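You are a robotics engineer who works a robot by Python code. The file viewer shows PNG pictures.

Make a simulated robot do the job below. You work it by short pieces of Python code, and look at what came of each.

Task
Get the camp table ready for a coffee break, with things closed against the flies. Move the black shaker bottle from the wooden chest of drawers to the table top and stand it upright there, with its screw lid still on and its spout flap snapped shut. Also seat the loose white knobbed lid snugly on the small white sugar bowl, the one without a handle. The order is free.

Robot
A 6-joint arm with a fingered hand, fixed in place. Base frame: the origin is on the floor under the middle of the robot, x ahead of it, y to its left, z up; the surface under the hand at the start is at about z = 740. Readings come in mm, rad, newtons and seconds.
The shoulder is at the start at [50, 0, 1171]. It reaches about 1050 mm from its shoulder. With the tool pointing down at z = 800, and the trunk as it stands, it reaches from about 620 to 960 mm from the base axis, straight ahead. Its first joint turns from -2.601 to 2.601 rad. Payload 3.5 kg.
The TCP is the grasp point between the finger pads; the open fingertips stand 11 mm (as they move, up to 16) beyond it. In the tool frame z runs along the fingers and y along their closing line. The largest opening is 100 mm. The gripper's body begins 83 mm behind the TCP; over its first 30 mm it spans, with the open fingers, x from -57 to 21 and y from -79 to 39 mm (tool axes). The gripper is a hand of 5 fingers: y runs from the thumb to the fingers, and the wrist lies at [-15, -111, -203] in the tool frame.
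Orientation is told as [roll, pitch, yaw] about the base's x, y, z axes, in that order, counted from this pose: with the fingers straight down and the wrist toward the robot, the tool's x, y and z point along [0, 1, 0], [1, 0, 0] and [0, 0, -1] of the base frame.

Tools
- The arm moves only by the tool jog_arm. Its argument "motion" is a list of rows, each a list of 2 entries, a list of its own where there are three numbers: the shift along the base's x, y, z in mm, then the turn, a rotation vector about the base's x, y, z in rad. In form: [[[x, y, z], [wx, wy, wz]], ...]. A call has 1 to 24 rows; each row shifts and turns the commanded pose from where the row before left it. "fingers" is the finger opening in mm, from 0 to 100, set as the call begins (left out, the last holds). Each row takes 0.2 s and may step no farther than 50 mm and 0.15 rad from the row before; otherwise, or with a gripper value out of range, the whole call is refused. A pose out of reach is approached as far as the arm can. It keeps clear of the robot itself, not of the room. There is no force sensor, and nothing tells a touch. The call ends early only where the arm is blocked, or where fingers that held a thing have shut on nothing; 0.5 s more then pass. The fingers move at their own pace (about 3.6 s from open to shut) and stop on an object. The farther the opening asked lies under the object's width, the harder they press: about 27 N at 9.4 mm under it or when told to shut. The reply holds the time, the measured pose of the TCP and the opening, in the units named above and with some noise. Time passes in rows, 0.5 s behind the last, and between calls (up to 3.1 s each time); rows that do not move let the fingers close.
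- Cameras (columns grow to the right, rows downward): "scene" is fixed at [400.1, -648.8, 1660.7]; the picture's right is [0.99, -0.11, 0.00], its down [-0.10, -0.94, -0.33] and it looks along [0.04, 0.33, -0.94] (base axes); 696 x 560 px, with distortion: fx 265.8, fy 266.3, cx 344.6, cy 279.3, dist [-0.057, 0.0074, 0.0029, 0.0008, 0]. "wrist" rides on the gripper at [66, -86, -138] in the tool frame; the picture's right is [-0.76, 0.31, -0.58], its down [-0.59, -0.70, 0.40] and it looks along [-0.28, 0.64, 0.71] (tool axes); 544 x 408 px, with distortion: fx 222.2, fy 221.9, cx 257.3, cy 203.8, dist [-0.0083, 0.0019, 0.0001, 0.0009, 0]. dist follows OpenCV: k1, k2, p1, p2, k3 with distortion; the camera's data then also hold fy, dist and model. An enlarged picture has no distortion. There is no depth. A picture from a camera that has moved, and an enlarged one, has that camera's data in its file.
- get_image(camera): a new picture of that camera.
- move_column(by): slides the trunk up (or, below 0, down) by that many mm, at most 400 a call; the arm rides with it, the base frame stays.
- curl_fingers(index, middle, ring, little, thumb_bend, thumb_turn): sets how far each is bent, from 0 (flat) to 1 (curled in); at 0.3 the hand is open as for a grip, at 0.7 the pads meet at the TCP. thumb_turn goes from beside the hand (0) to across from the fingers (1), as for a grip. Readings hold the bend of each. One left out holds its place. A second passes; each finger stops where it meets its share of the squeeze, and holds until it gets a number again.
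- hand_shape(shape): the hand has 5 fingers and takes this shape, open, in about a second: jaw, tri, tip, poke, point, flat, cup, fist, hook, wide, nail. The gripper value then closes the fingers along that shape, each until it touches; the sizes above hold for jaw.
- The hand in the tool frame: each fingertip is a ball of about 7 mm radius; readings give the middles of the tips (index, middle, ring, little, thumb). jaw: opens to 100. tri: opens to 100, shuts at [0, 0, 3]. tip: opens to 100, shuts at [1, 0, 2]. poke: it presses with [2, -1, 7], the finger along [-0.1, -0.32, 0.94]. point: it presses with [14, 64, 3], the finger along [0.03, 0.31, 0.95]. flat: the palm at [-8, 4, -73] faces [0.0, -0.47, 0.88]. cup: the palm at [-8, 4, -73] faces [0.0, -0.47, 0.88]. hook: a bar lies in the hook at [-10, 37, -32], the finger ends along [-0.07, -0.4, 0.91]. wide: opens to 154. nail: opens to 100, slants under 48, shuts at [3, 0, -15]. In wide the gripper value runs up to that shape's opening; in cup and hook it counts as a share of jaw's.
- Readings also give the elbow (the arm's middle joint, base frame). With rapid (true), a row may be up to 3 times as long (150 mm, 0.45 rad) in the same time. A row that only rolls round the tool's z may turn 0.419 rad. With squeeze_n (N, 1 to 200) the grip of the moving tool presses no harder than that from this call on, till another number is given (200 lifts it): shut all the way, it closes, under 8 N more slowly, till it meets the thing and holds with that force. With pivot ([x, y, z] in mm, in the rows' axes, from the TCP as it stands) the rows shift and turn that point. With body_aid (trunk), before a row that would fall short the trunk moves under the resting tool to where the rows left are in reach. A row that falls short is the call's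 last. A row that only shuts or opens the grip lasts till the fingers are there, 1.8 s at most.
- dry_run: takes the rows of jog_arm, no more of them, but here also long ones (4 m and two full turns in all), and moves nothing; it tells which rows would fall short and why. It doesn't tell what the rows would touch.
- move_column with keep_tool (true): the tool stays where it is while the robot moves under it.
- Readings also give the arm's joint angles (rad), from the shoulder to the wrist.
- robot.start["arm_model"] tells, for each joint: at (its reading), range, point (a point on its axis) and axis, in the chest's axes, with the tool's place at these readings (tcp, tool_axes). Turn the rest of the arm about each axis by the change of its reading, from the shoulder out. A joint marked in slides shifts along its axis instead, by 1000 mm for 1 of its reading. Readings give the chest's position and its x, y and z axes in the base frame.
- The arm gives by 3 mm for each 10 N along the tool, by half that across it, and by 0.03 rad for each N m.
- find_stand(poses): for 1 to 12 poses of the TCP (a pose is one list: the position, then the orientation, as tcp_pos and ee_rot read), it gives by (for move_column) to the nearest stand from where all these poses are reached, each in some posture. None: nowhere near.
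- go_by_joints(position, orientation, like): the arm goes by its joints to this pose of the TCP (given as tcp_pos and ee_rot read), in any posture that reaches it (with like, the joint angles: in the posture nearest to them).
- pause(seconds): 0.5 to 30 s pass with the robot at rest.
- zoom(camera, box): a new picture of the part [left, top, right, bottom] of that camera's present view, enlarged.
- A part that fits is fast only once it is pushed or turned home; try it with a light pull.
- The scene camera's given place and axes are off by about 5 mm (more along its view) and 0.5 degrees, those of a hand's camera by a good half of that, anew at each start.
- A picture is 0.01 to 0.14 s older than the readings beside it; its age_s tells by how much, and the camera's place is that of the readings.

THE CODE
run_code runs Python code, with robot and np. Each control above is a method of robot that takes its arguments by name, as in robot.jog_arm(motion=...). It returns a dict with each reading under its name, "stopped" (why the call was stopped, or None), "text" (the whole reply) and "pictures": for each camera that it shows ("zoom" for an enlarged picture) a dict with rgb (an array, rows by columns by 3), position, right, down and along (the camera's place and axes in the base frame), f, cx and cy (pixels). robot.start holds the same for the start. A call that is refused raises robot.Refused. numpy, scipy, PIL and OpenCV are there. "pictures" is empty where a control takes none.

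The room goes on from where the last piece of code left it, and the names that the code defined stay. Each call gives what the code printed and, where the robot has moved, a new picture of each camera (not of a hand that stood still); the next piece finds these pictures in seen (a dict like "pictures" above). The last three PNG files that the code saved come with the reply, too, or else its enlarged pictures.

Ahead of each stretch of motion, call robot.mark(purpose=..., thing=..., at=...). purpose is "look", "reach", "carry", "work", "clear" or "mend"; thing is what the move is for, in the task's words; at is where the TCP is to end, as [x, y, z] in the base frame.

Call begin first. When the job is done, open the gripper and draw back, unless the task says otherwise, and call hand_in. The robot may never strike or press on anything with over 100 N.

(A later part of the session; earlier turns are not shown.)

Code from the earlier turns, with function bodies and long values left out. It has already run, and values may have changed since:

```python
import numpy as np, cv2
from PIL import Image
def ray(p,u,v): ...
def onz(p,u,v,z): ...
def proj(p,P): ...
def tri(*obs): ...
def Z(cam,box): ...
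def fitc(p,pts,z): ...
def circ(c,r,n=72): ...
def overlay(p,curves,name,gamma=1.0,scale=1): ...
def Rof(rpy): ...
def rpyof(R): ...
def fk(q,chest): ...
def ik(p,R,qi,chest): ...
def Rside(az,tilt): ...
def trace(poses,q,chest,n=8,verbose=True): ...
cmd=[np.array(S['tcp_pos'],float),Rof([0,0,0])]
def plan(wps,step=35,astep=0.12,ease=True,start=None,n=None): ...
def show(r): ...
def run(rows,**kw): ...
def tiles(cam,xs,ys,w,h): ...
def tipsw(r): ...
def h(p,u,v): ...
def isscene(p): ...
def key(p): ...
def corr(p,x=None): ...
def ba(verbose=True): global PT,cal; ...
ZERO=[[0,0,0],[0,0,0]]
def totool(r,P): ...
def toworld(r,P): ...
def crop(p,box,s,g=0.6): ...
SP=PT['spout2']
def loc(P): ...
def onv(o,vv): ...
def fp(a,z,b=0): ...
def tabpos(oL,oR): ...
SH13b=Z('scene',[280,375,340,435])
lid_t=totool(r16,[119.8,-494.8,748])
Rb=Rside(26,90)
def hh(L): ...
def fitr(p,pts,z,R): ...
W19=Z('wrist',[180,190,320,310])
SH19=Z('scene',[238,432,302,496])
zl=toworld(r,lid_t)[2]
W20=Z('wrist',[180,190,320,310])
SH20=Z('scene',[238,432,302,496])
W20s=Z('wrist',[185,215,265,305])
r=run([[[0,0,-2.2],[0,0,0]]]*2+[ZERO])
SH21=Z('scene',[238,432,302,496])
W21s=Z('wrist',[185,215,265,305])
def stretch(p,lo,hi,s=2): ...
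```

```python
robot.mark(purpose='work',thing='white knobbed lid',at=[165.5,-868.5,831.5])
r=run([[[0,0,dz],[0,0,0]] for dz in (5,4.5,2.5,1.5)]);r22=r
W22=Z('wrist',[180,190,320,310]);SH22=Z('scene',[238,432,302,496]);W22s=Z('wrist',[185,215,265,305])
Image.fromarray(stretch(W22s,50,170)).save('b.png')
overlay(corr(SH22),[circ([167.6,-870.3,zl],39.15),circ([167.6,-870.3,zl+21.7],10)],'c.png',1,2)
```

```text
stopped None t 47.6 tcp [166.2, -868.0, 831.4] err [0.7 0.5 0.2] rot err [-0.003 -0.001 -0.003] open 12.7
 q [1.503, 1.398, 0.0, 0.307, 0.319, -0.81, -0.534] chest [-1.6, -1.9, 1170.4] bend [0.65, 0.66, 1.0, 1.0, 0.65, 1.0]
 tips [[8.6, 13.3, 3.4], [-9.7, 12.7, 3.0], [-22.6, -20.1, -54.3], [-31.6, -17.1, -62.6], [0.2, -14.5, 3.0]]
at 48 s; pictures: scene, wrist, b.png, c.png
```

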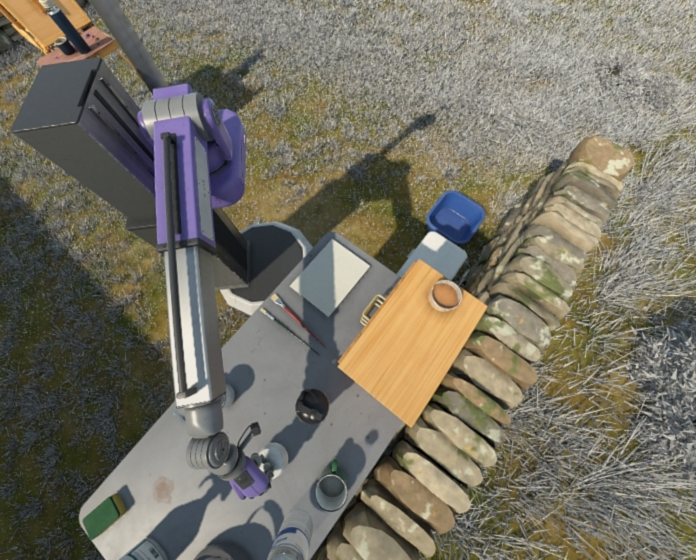

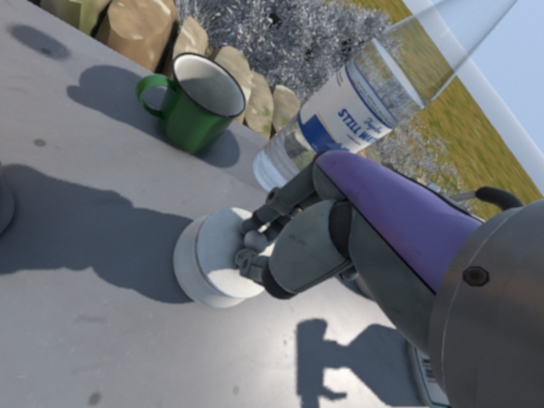

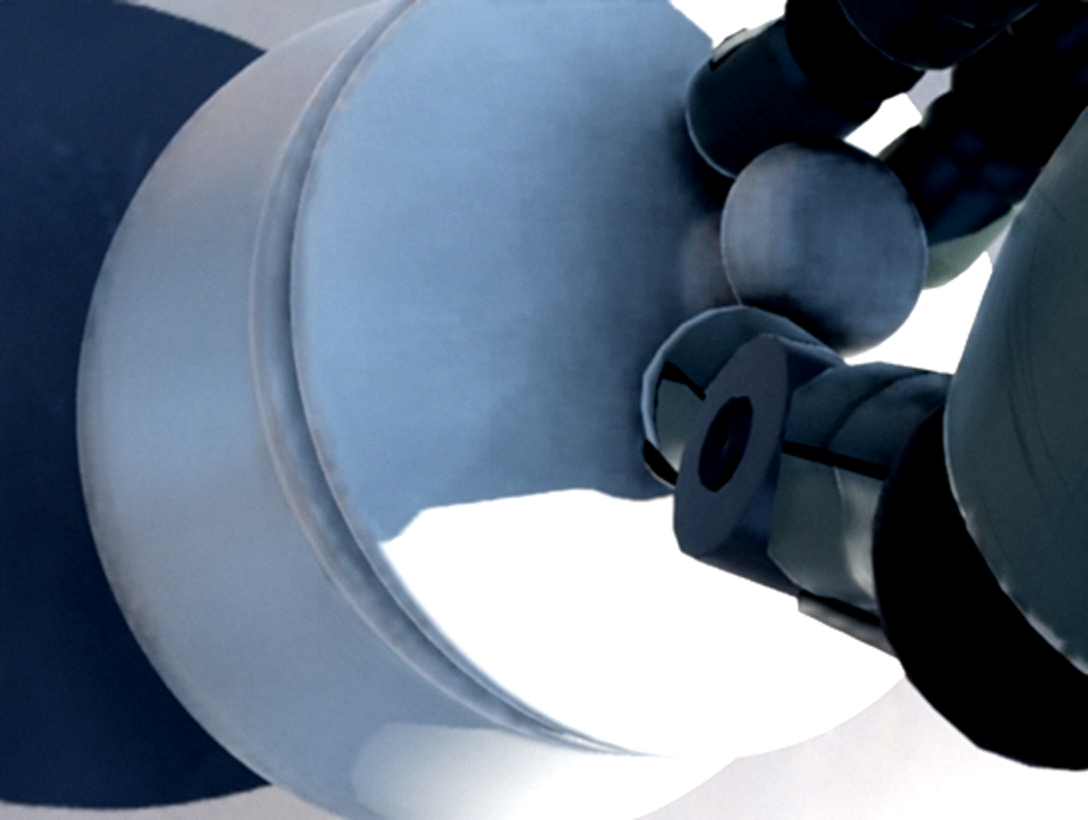

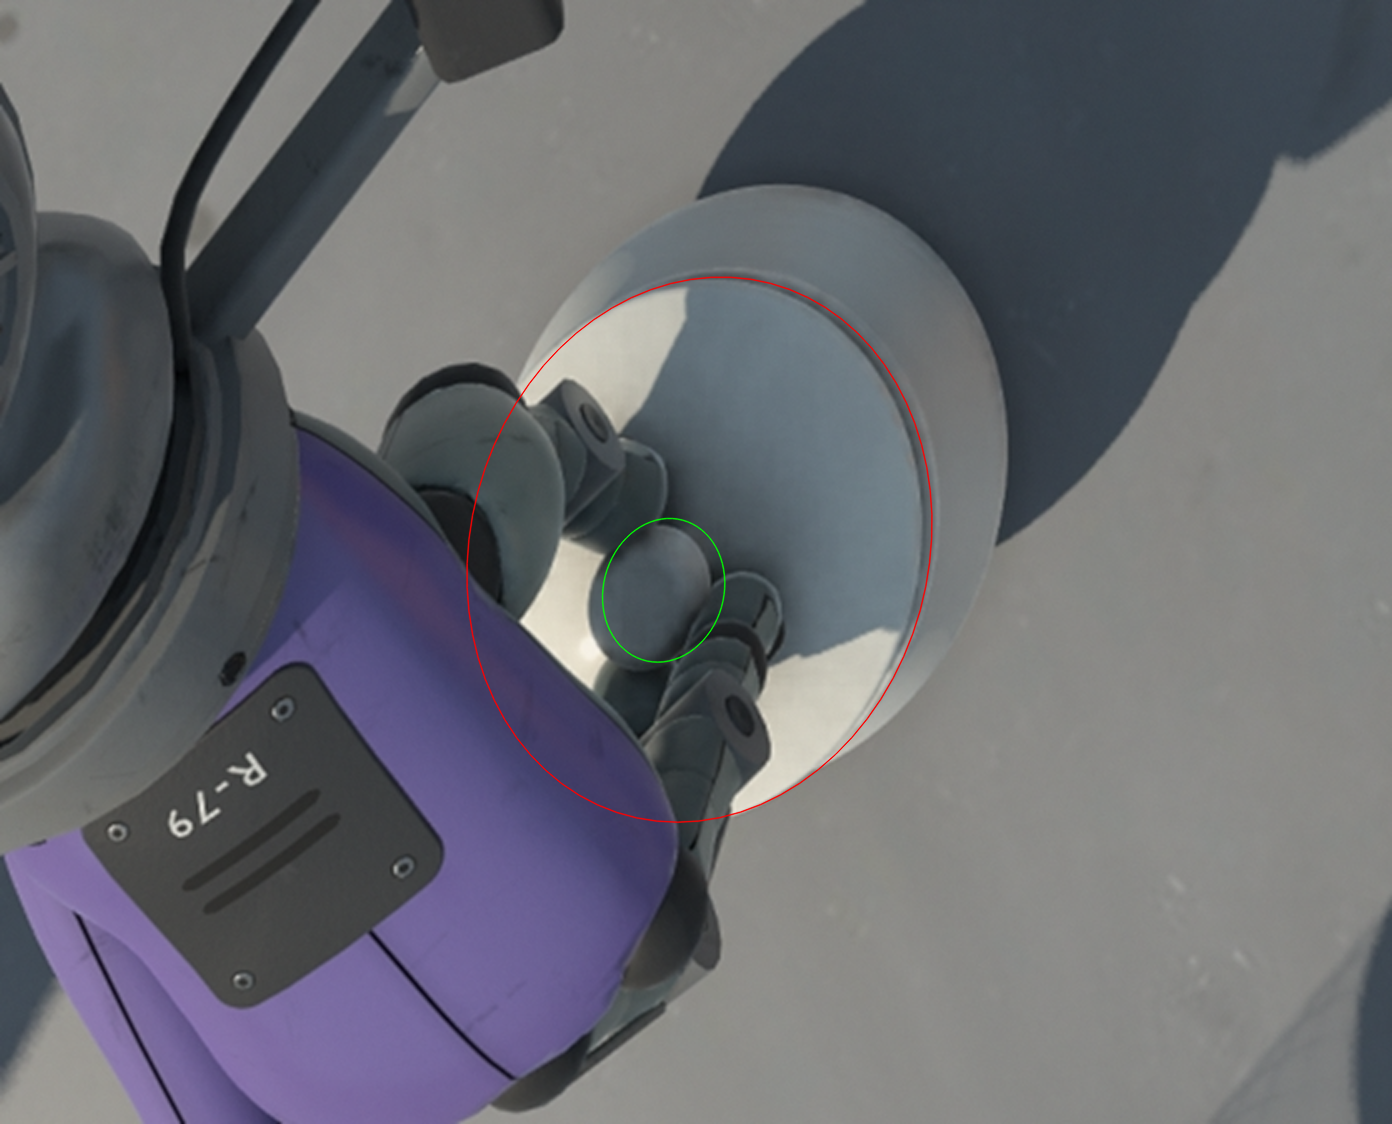

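```python
robot.mark(purpose='work',thing='white knobbed lid',at=[166,-868.5,846])
r=run([[[0,0,4],[0,0,0]],[[0.3,0,6],[0,0,0]],[[0.2,0,5],[0,0,0]]]);r23=r
W23=Z('wrist',[180,190,320,310]);SH23=Z('scene',[238,432,302,496])
z2=toworld(r,lid_t)[2]+1.3
overlay(W23,[],'a.png',1,2)
overlay(corr(SH23),[circ([167.3,-870.6,z2],39.15),circ([167.3,-870.6,z2+21.7],10)],'c.png',1,2)
```

```text
stopped None t 48.7 tcp [165.1, -867.8, 846.0] err [-0.9  0.7 -0.2] rot err [-0.003 -0.001 -0.003] open 12.4
 q [1.501, 1.417, 0.0, 0.304, 0.312, -0.827, -0.524] chest [-1.6, -1.9, 1170.4] bend [0.65, 0.66, 1.0, 1.0, 0.66, 1.0]
 tips [[8.6, 13.3, 3.4], [-9.7, 12.7, 3.0], [-22.6, -20.1, -54.3], [-31.6, -17.1, -62.6], [-0.8, -15.2, 3.0]]
at 49 s; pictures: scene, wrist, a.png, c.png
```

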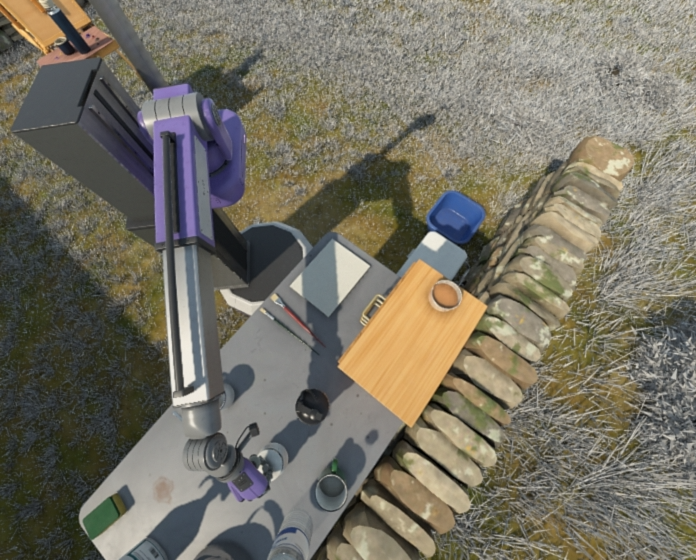

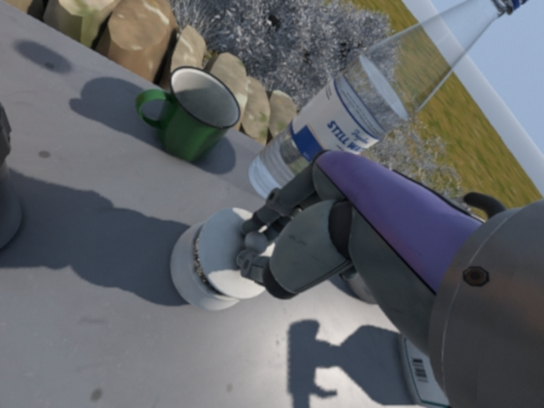

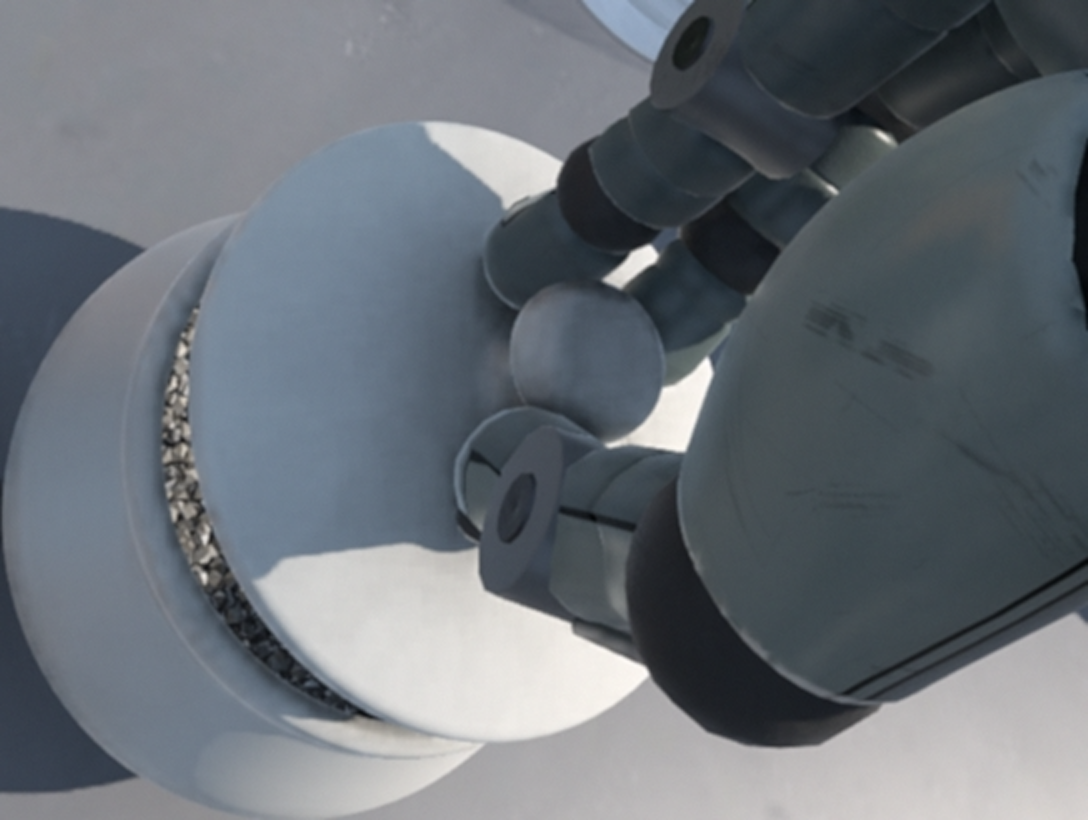

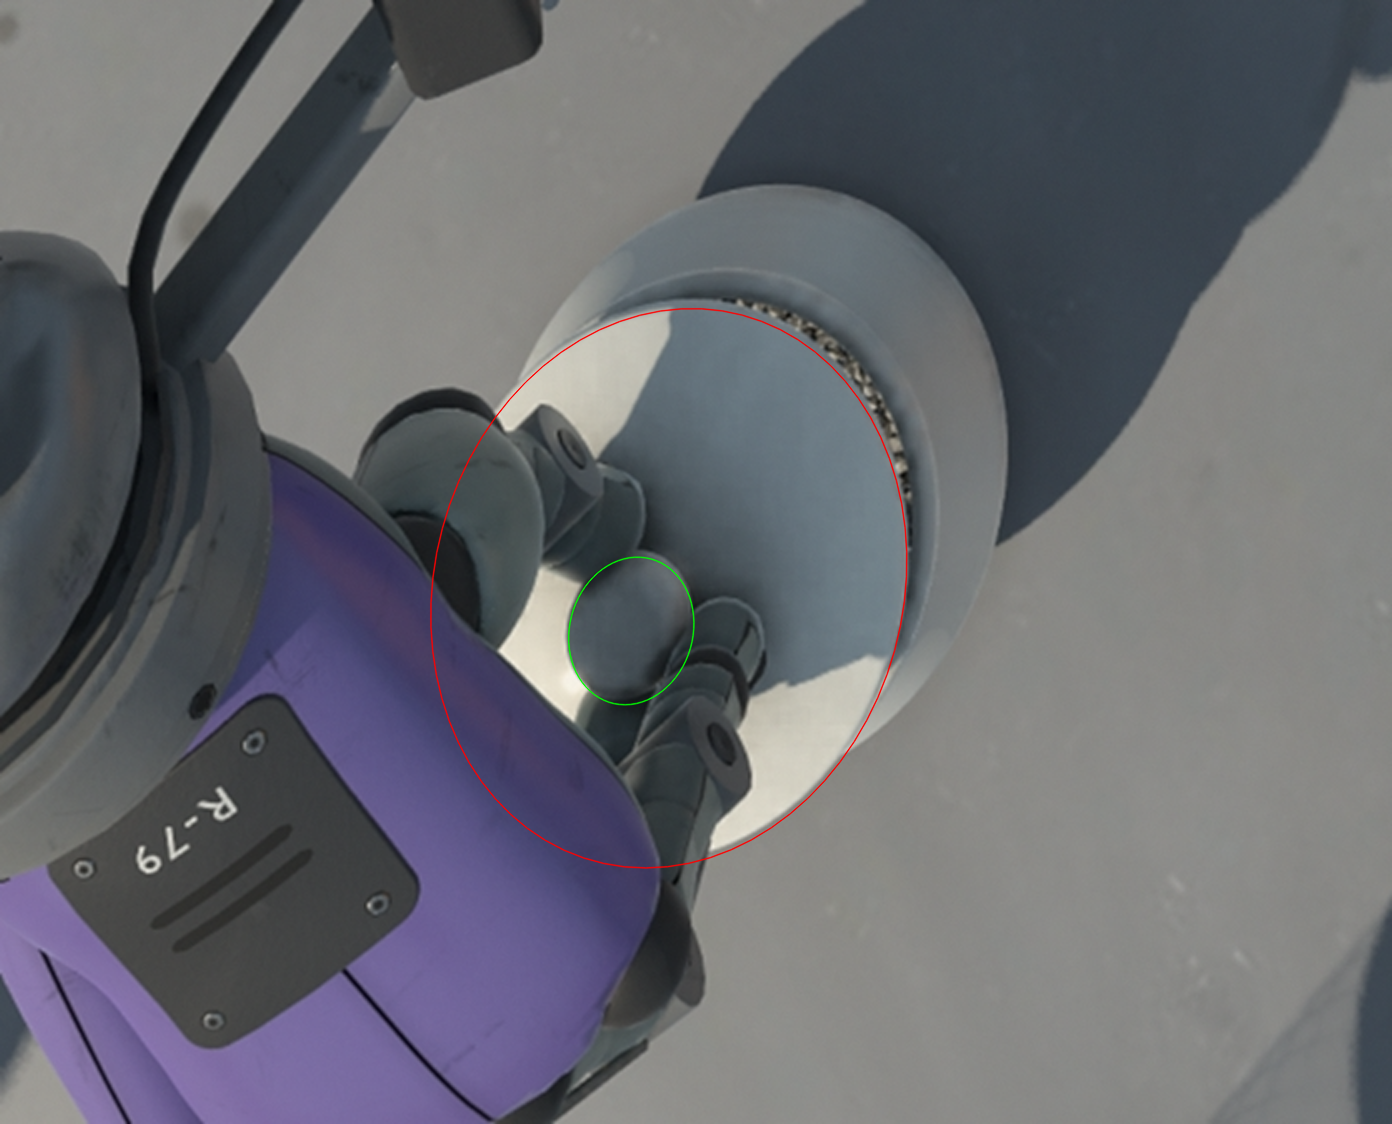

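```python
robot.mark(purpose='work',thing='white knobbed lid',at=[165.5,-869,827.5])
rows=[[[0,-0.4,-4],[0,0,0]],[[0,-0.3,-5],[0,0,0]]]+[[[0,0,dz],[0,0,0]] for dz in (-3.5,-3,-3,-3,-3,-3,-2.5,-2)]+[ZERO,ZERO]
r=run(rows);r24=r
W24=Z('wrist',[180,190,320,310]);SH24=Z('scene',[238,432,302,496]);W24s=Z('wrist',[185,215,265,305])
overlay(W24,[],'a.png',1,2);Image.fromarray(stretch(W24s,50,170)).save('b.png')
overlay(corr(SH24),[circ([167.6,-870.3,zl],39.15),circ([167.6,-870.3,zl+21.7],10)],'c.png',1,2)
```

```text
stopped None t 51.2 tcp [164.7, -868.7, 826.4] err [-1.3  0.5 12.2] rot err [-0.009 -0.003 -0.004] open 14.1
 q [1.501, 1.388, 0.0, 0.309, 0.323, -0.794, -0.539] chest [-1.0, 1.4, 1170.8] bend [0.66, 0.66, 1.0, 1.0, 0.65, 1.0]
 tips [[8.7, 12.5, 2.8], [-8.5, 12.8, 3.2], [-22.6, -20.1, -54.3], [-31.6, -17.1, -62.6], [-1.2, -13.2, 2.5]]
at 51 s; pictures: scene, wrist, a.png, b.png, c.png
```

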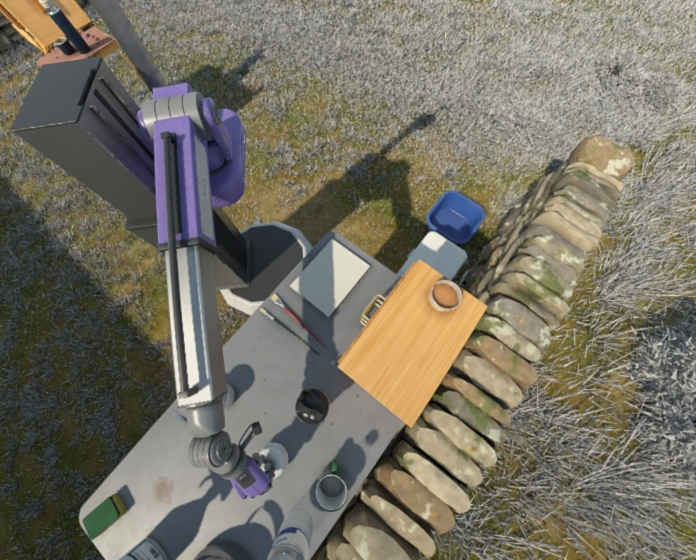

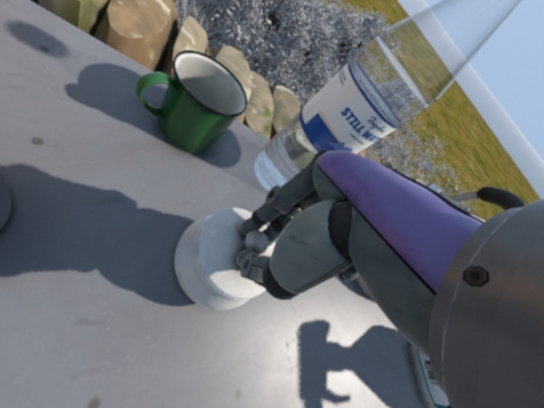

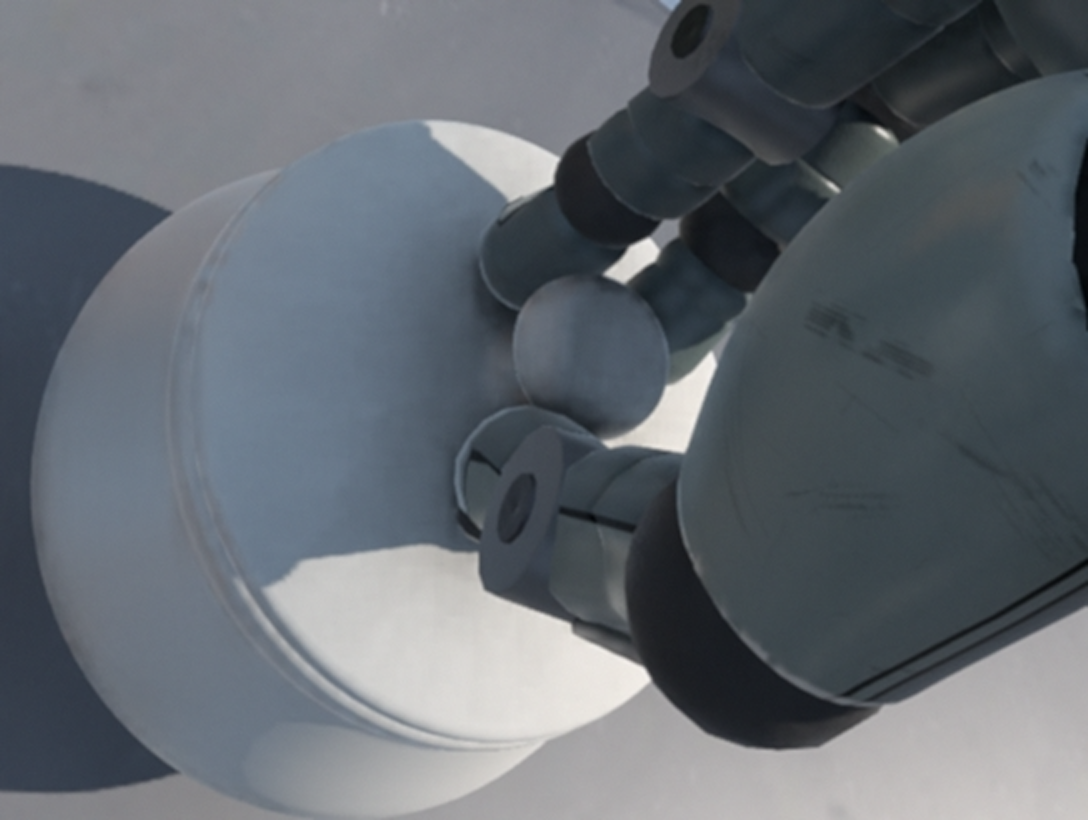

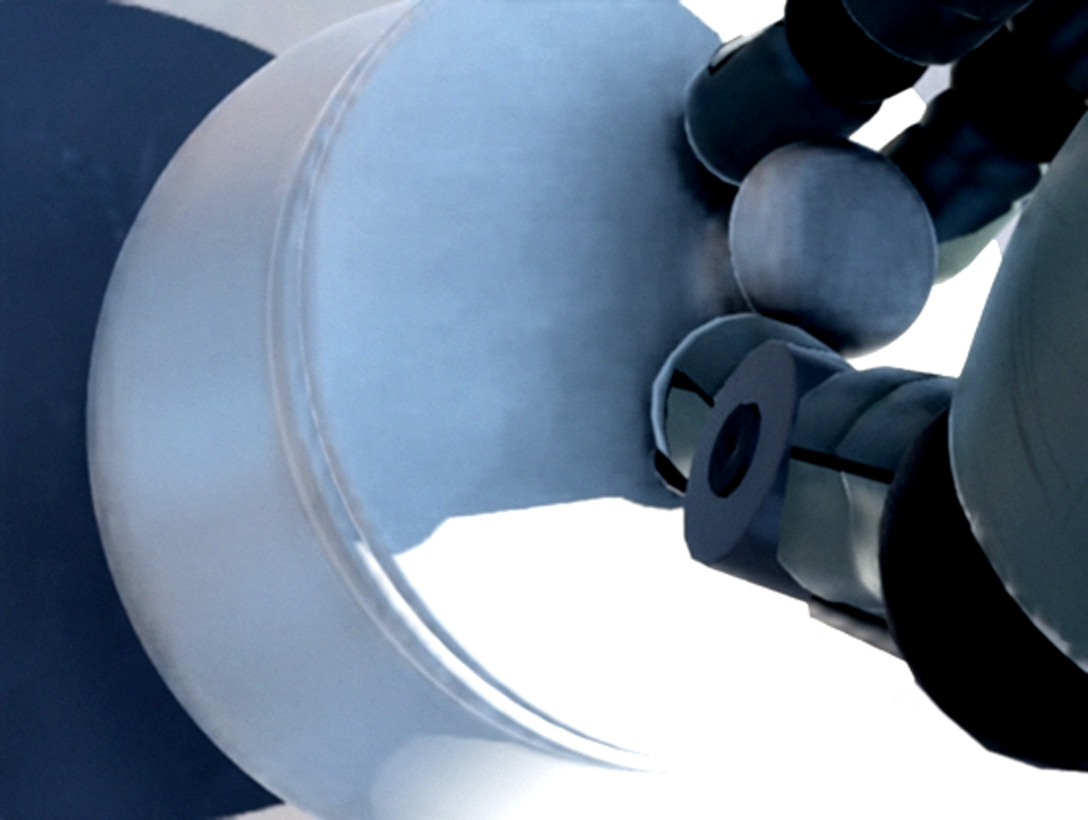

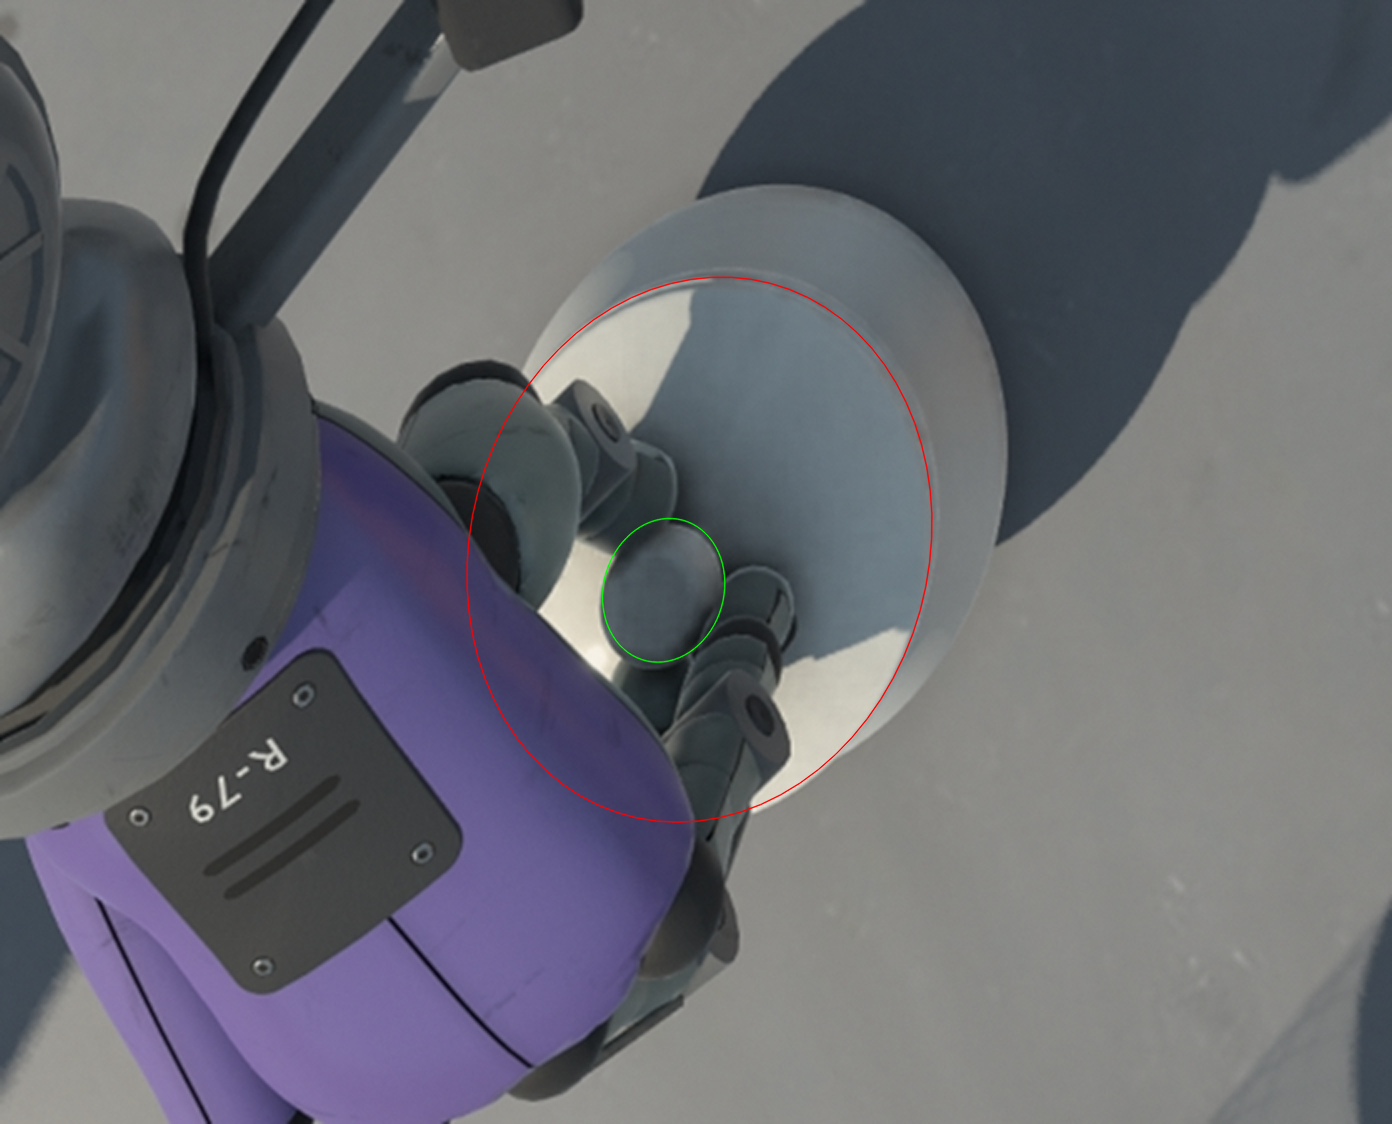

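```python
END=np.array([150,-790,985.])
robot.mark(purpose='clear',thing='white knobbed lid',at=END.tolist())
r=run([[[0,0,dz],[0,0,0]] for dz in (4.5,4,2.3)])
r=run([ZERO],fingers=50)
assert r['opening']>40
rows=plan([(cmd[0]+[0,2,40],Rb),(END,Rb)],step=28)
r=run(rows,fingers=100);r25=r
F1=Z('scene',[238,432,302,496]);F2=Z('scene',[170,300,370,520])
print(proj(seen['wrist'],[[167.5,-870.7,806],SP]))
uv=proj(seen['wrist'],[[167.5,-870.7,795]])[0]
F3=Z('wrist',[int(uv[0]-48),int(uv[1]-40),int(uv[0]+48),int(uv[1]+40)])
overlay(F1,[],'a.png',1,1);overlay(F2,[],'b.png',1,1);overlay(F3,[],'c.png',1.2,2)
```

```text
stopped None t 52.1 tcp [166.3, -867.9, 827.3] err [0.3 1.3 2.3] rot err [-0.006 -0.002 -0.002] open 13.8
 q [1.503, 1.393, 0.0, 0.307, 0.321, -0.803, -0.538] chest [0.6, -0.5, 1170.4] bend [0.66, 0.66, 1.0, 1.0, 0.66, 1.0]
 tips [[8.7, 13.1, 3.0], [-8.5, 12.8, 3.2], [-22.6, -20.1, -54.3], [-31.6, -17.1, -62.6], [0.3, -13.2, 1.8]]
stopped None t 53.9 tcp [166.2, -867.8, 827.1] err [0.2 1.4 2.1] rot err [-0.005 -0.002 -0.004] open 49.6
 q [1.503, 1.393, 0.0, 0.307, 0.321, -0.805, -0.536] chest [0.7, -0.7, 1170.5] bend [0.5, 0.5, 0.94, 0.96, 0.5, 1.0]
 tips [[8.2, 31.5, 4.5], [-8.7, 32.2, 4.0], [-22.7, -16.2, -41.8], [-33.3, -15.4, -49.9], [-0.3, -33.5, 3.7]]
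stopped None t 56.2 tcp [148.5, -787.9, 985.4] err [-1.5  2.1  0.4] rot err [-0.006 -0.004 -0.004] open 99.6
 q [1.518, 1.595, 0.0, 0.215, 0.283, -1.002, -0.478] chest [0.6, -0.4, 1170.5] bend [0.3, 0.3, 0.94, 0.96, 0.27, 0.98]
 tips [[9.2, 55.0, -0.5], [-9.1, 56.5, 4.0], [-22.6, -16.2, -41.3], [-33.2, -15.5, -49.0], [1.0, -58.4, 3.0]]
[[ 241.239  250.92 ]
 [-393.007 -173.923]]
at 56 s; pictures: scene, wrist, a.png, b.png, c.png
```

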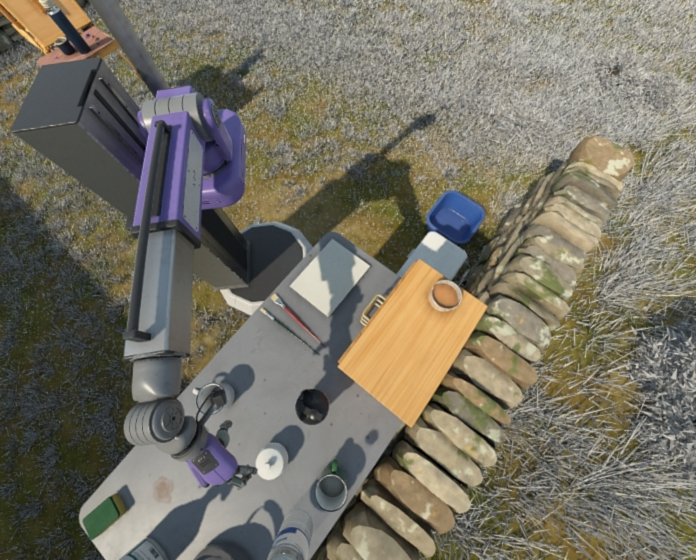

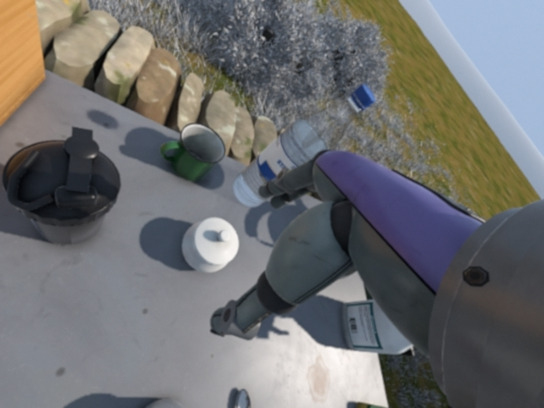

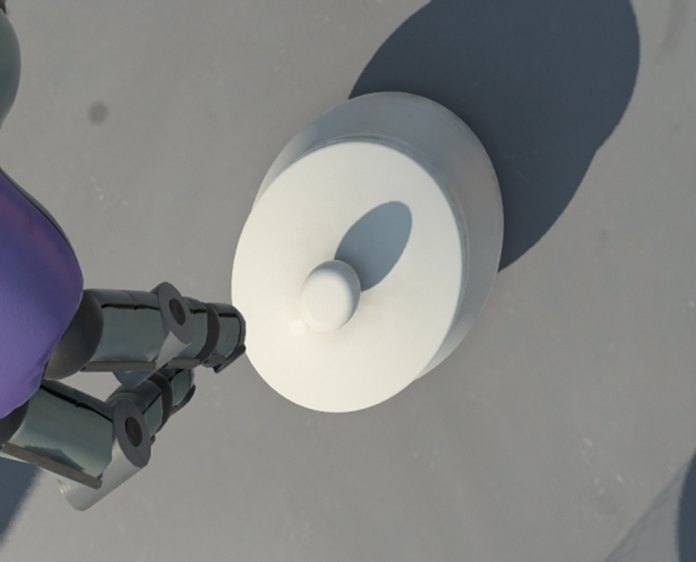

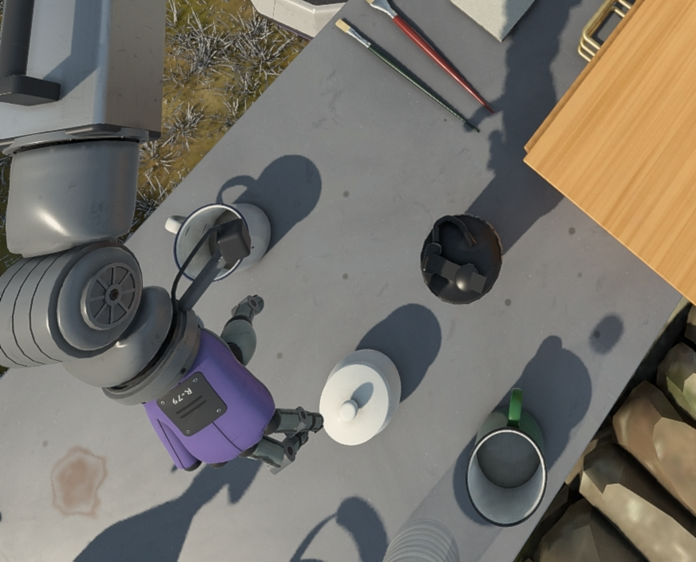

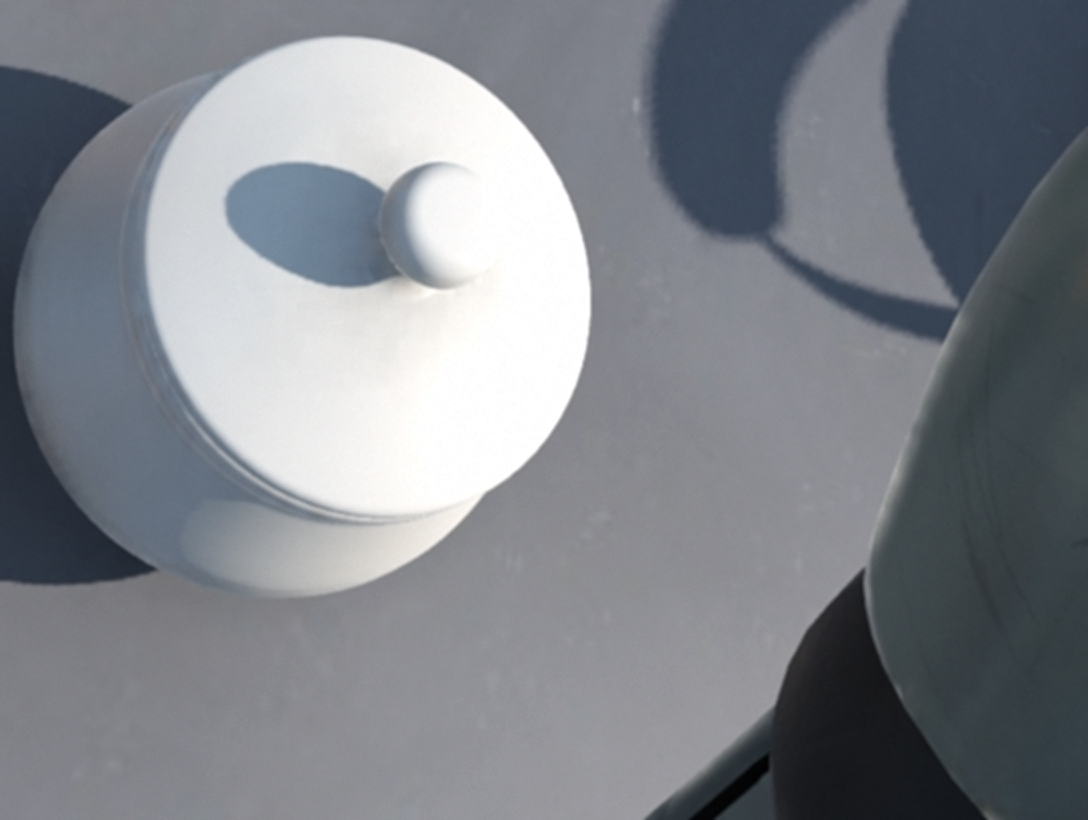

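```python
print('knob',tri((corr(F1),330,297),h(corr(F3),440,226)))
print('rim',fitc(corr(F1),[(358,141),(425,170),(463,262),(435,355),(338,412),(265,380),(232,290),(270,190)],806.3),
 fitc(corr(F3),hh([(340,36),(480,85),(575,215),(590,320),(540,445),(380,517),(240,460),(155,320),(150,180),(220,75)]),806.3))
F4=Z('scene',[280,375,340,435]);F5=Z('wrist',[0,115,135,250])
print('flap picture change',cv2.phaseCorrelate(cv2.Canny(cv2.equalizeHist(F4['rgb'][300:440,340:480,1].copy()),60,140).astype(np.float32),cv2.Canny(cv2.equalizeHist(SH13b['rgb'][300:440,340:480,1].copy()),60,140).astype(np.float32)))
overlay(F4,[],'a.png',0.5);overlay(F5,[],'b.png',0.5,2)
```

```text
knob (array([ 166. , -872. ,  824.8]), [0.2, 0.2])
rim (array([ 167.1, -871.2,   38.7]), np.float64(0.57)) (array([ 165.9, -870.5,   39.1]), np.float64(0.69))
flap picture change ((-0.2707826217052798, -0.1489869514815041), 0.4550172703133689)
at 56 s; pictures: a.png, b.png
```

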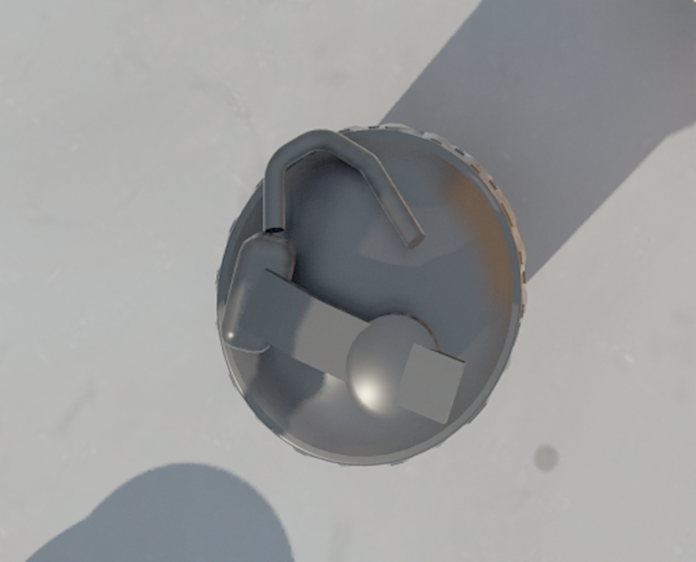

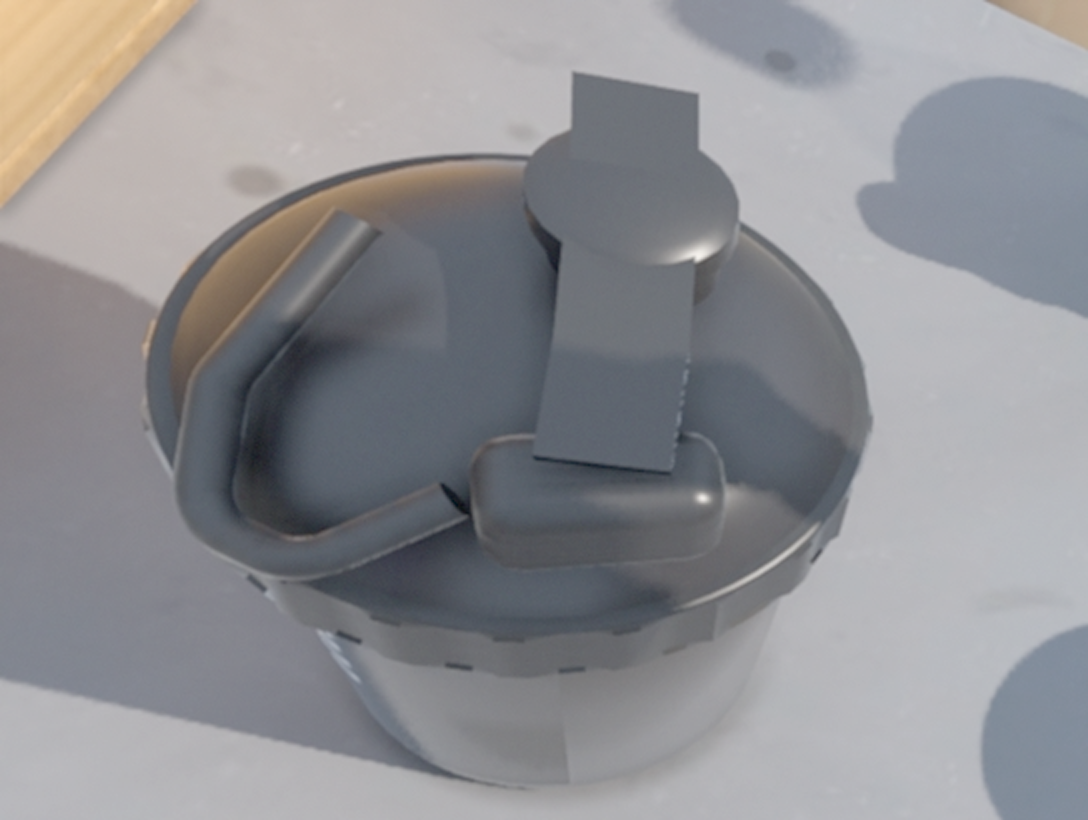

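Request:
hand_in()

```text
Handed in.
```

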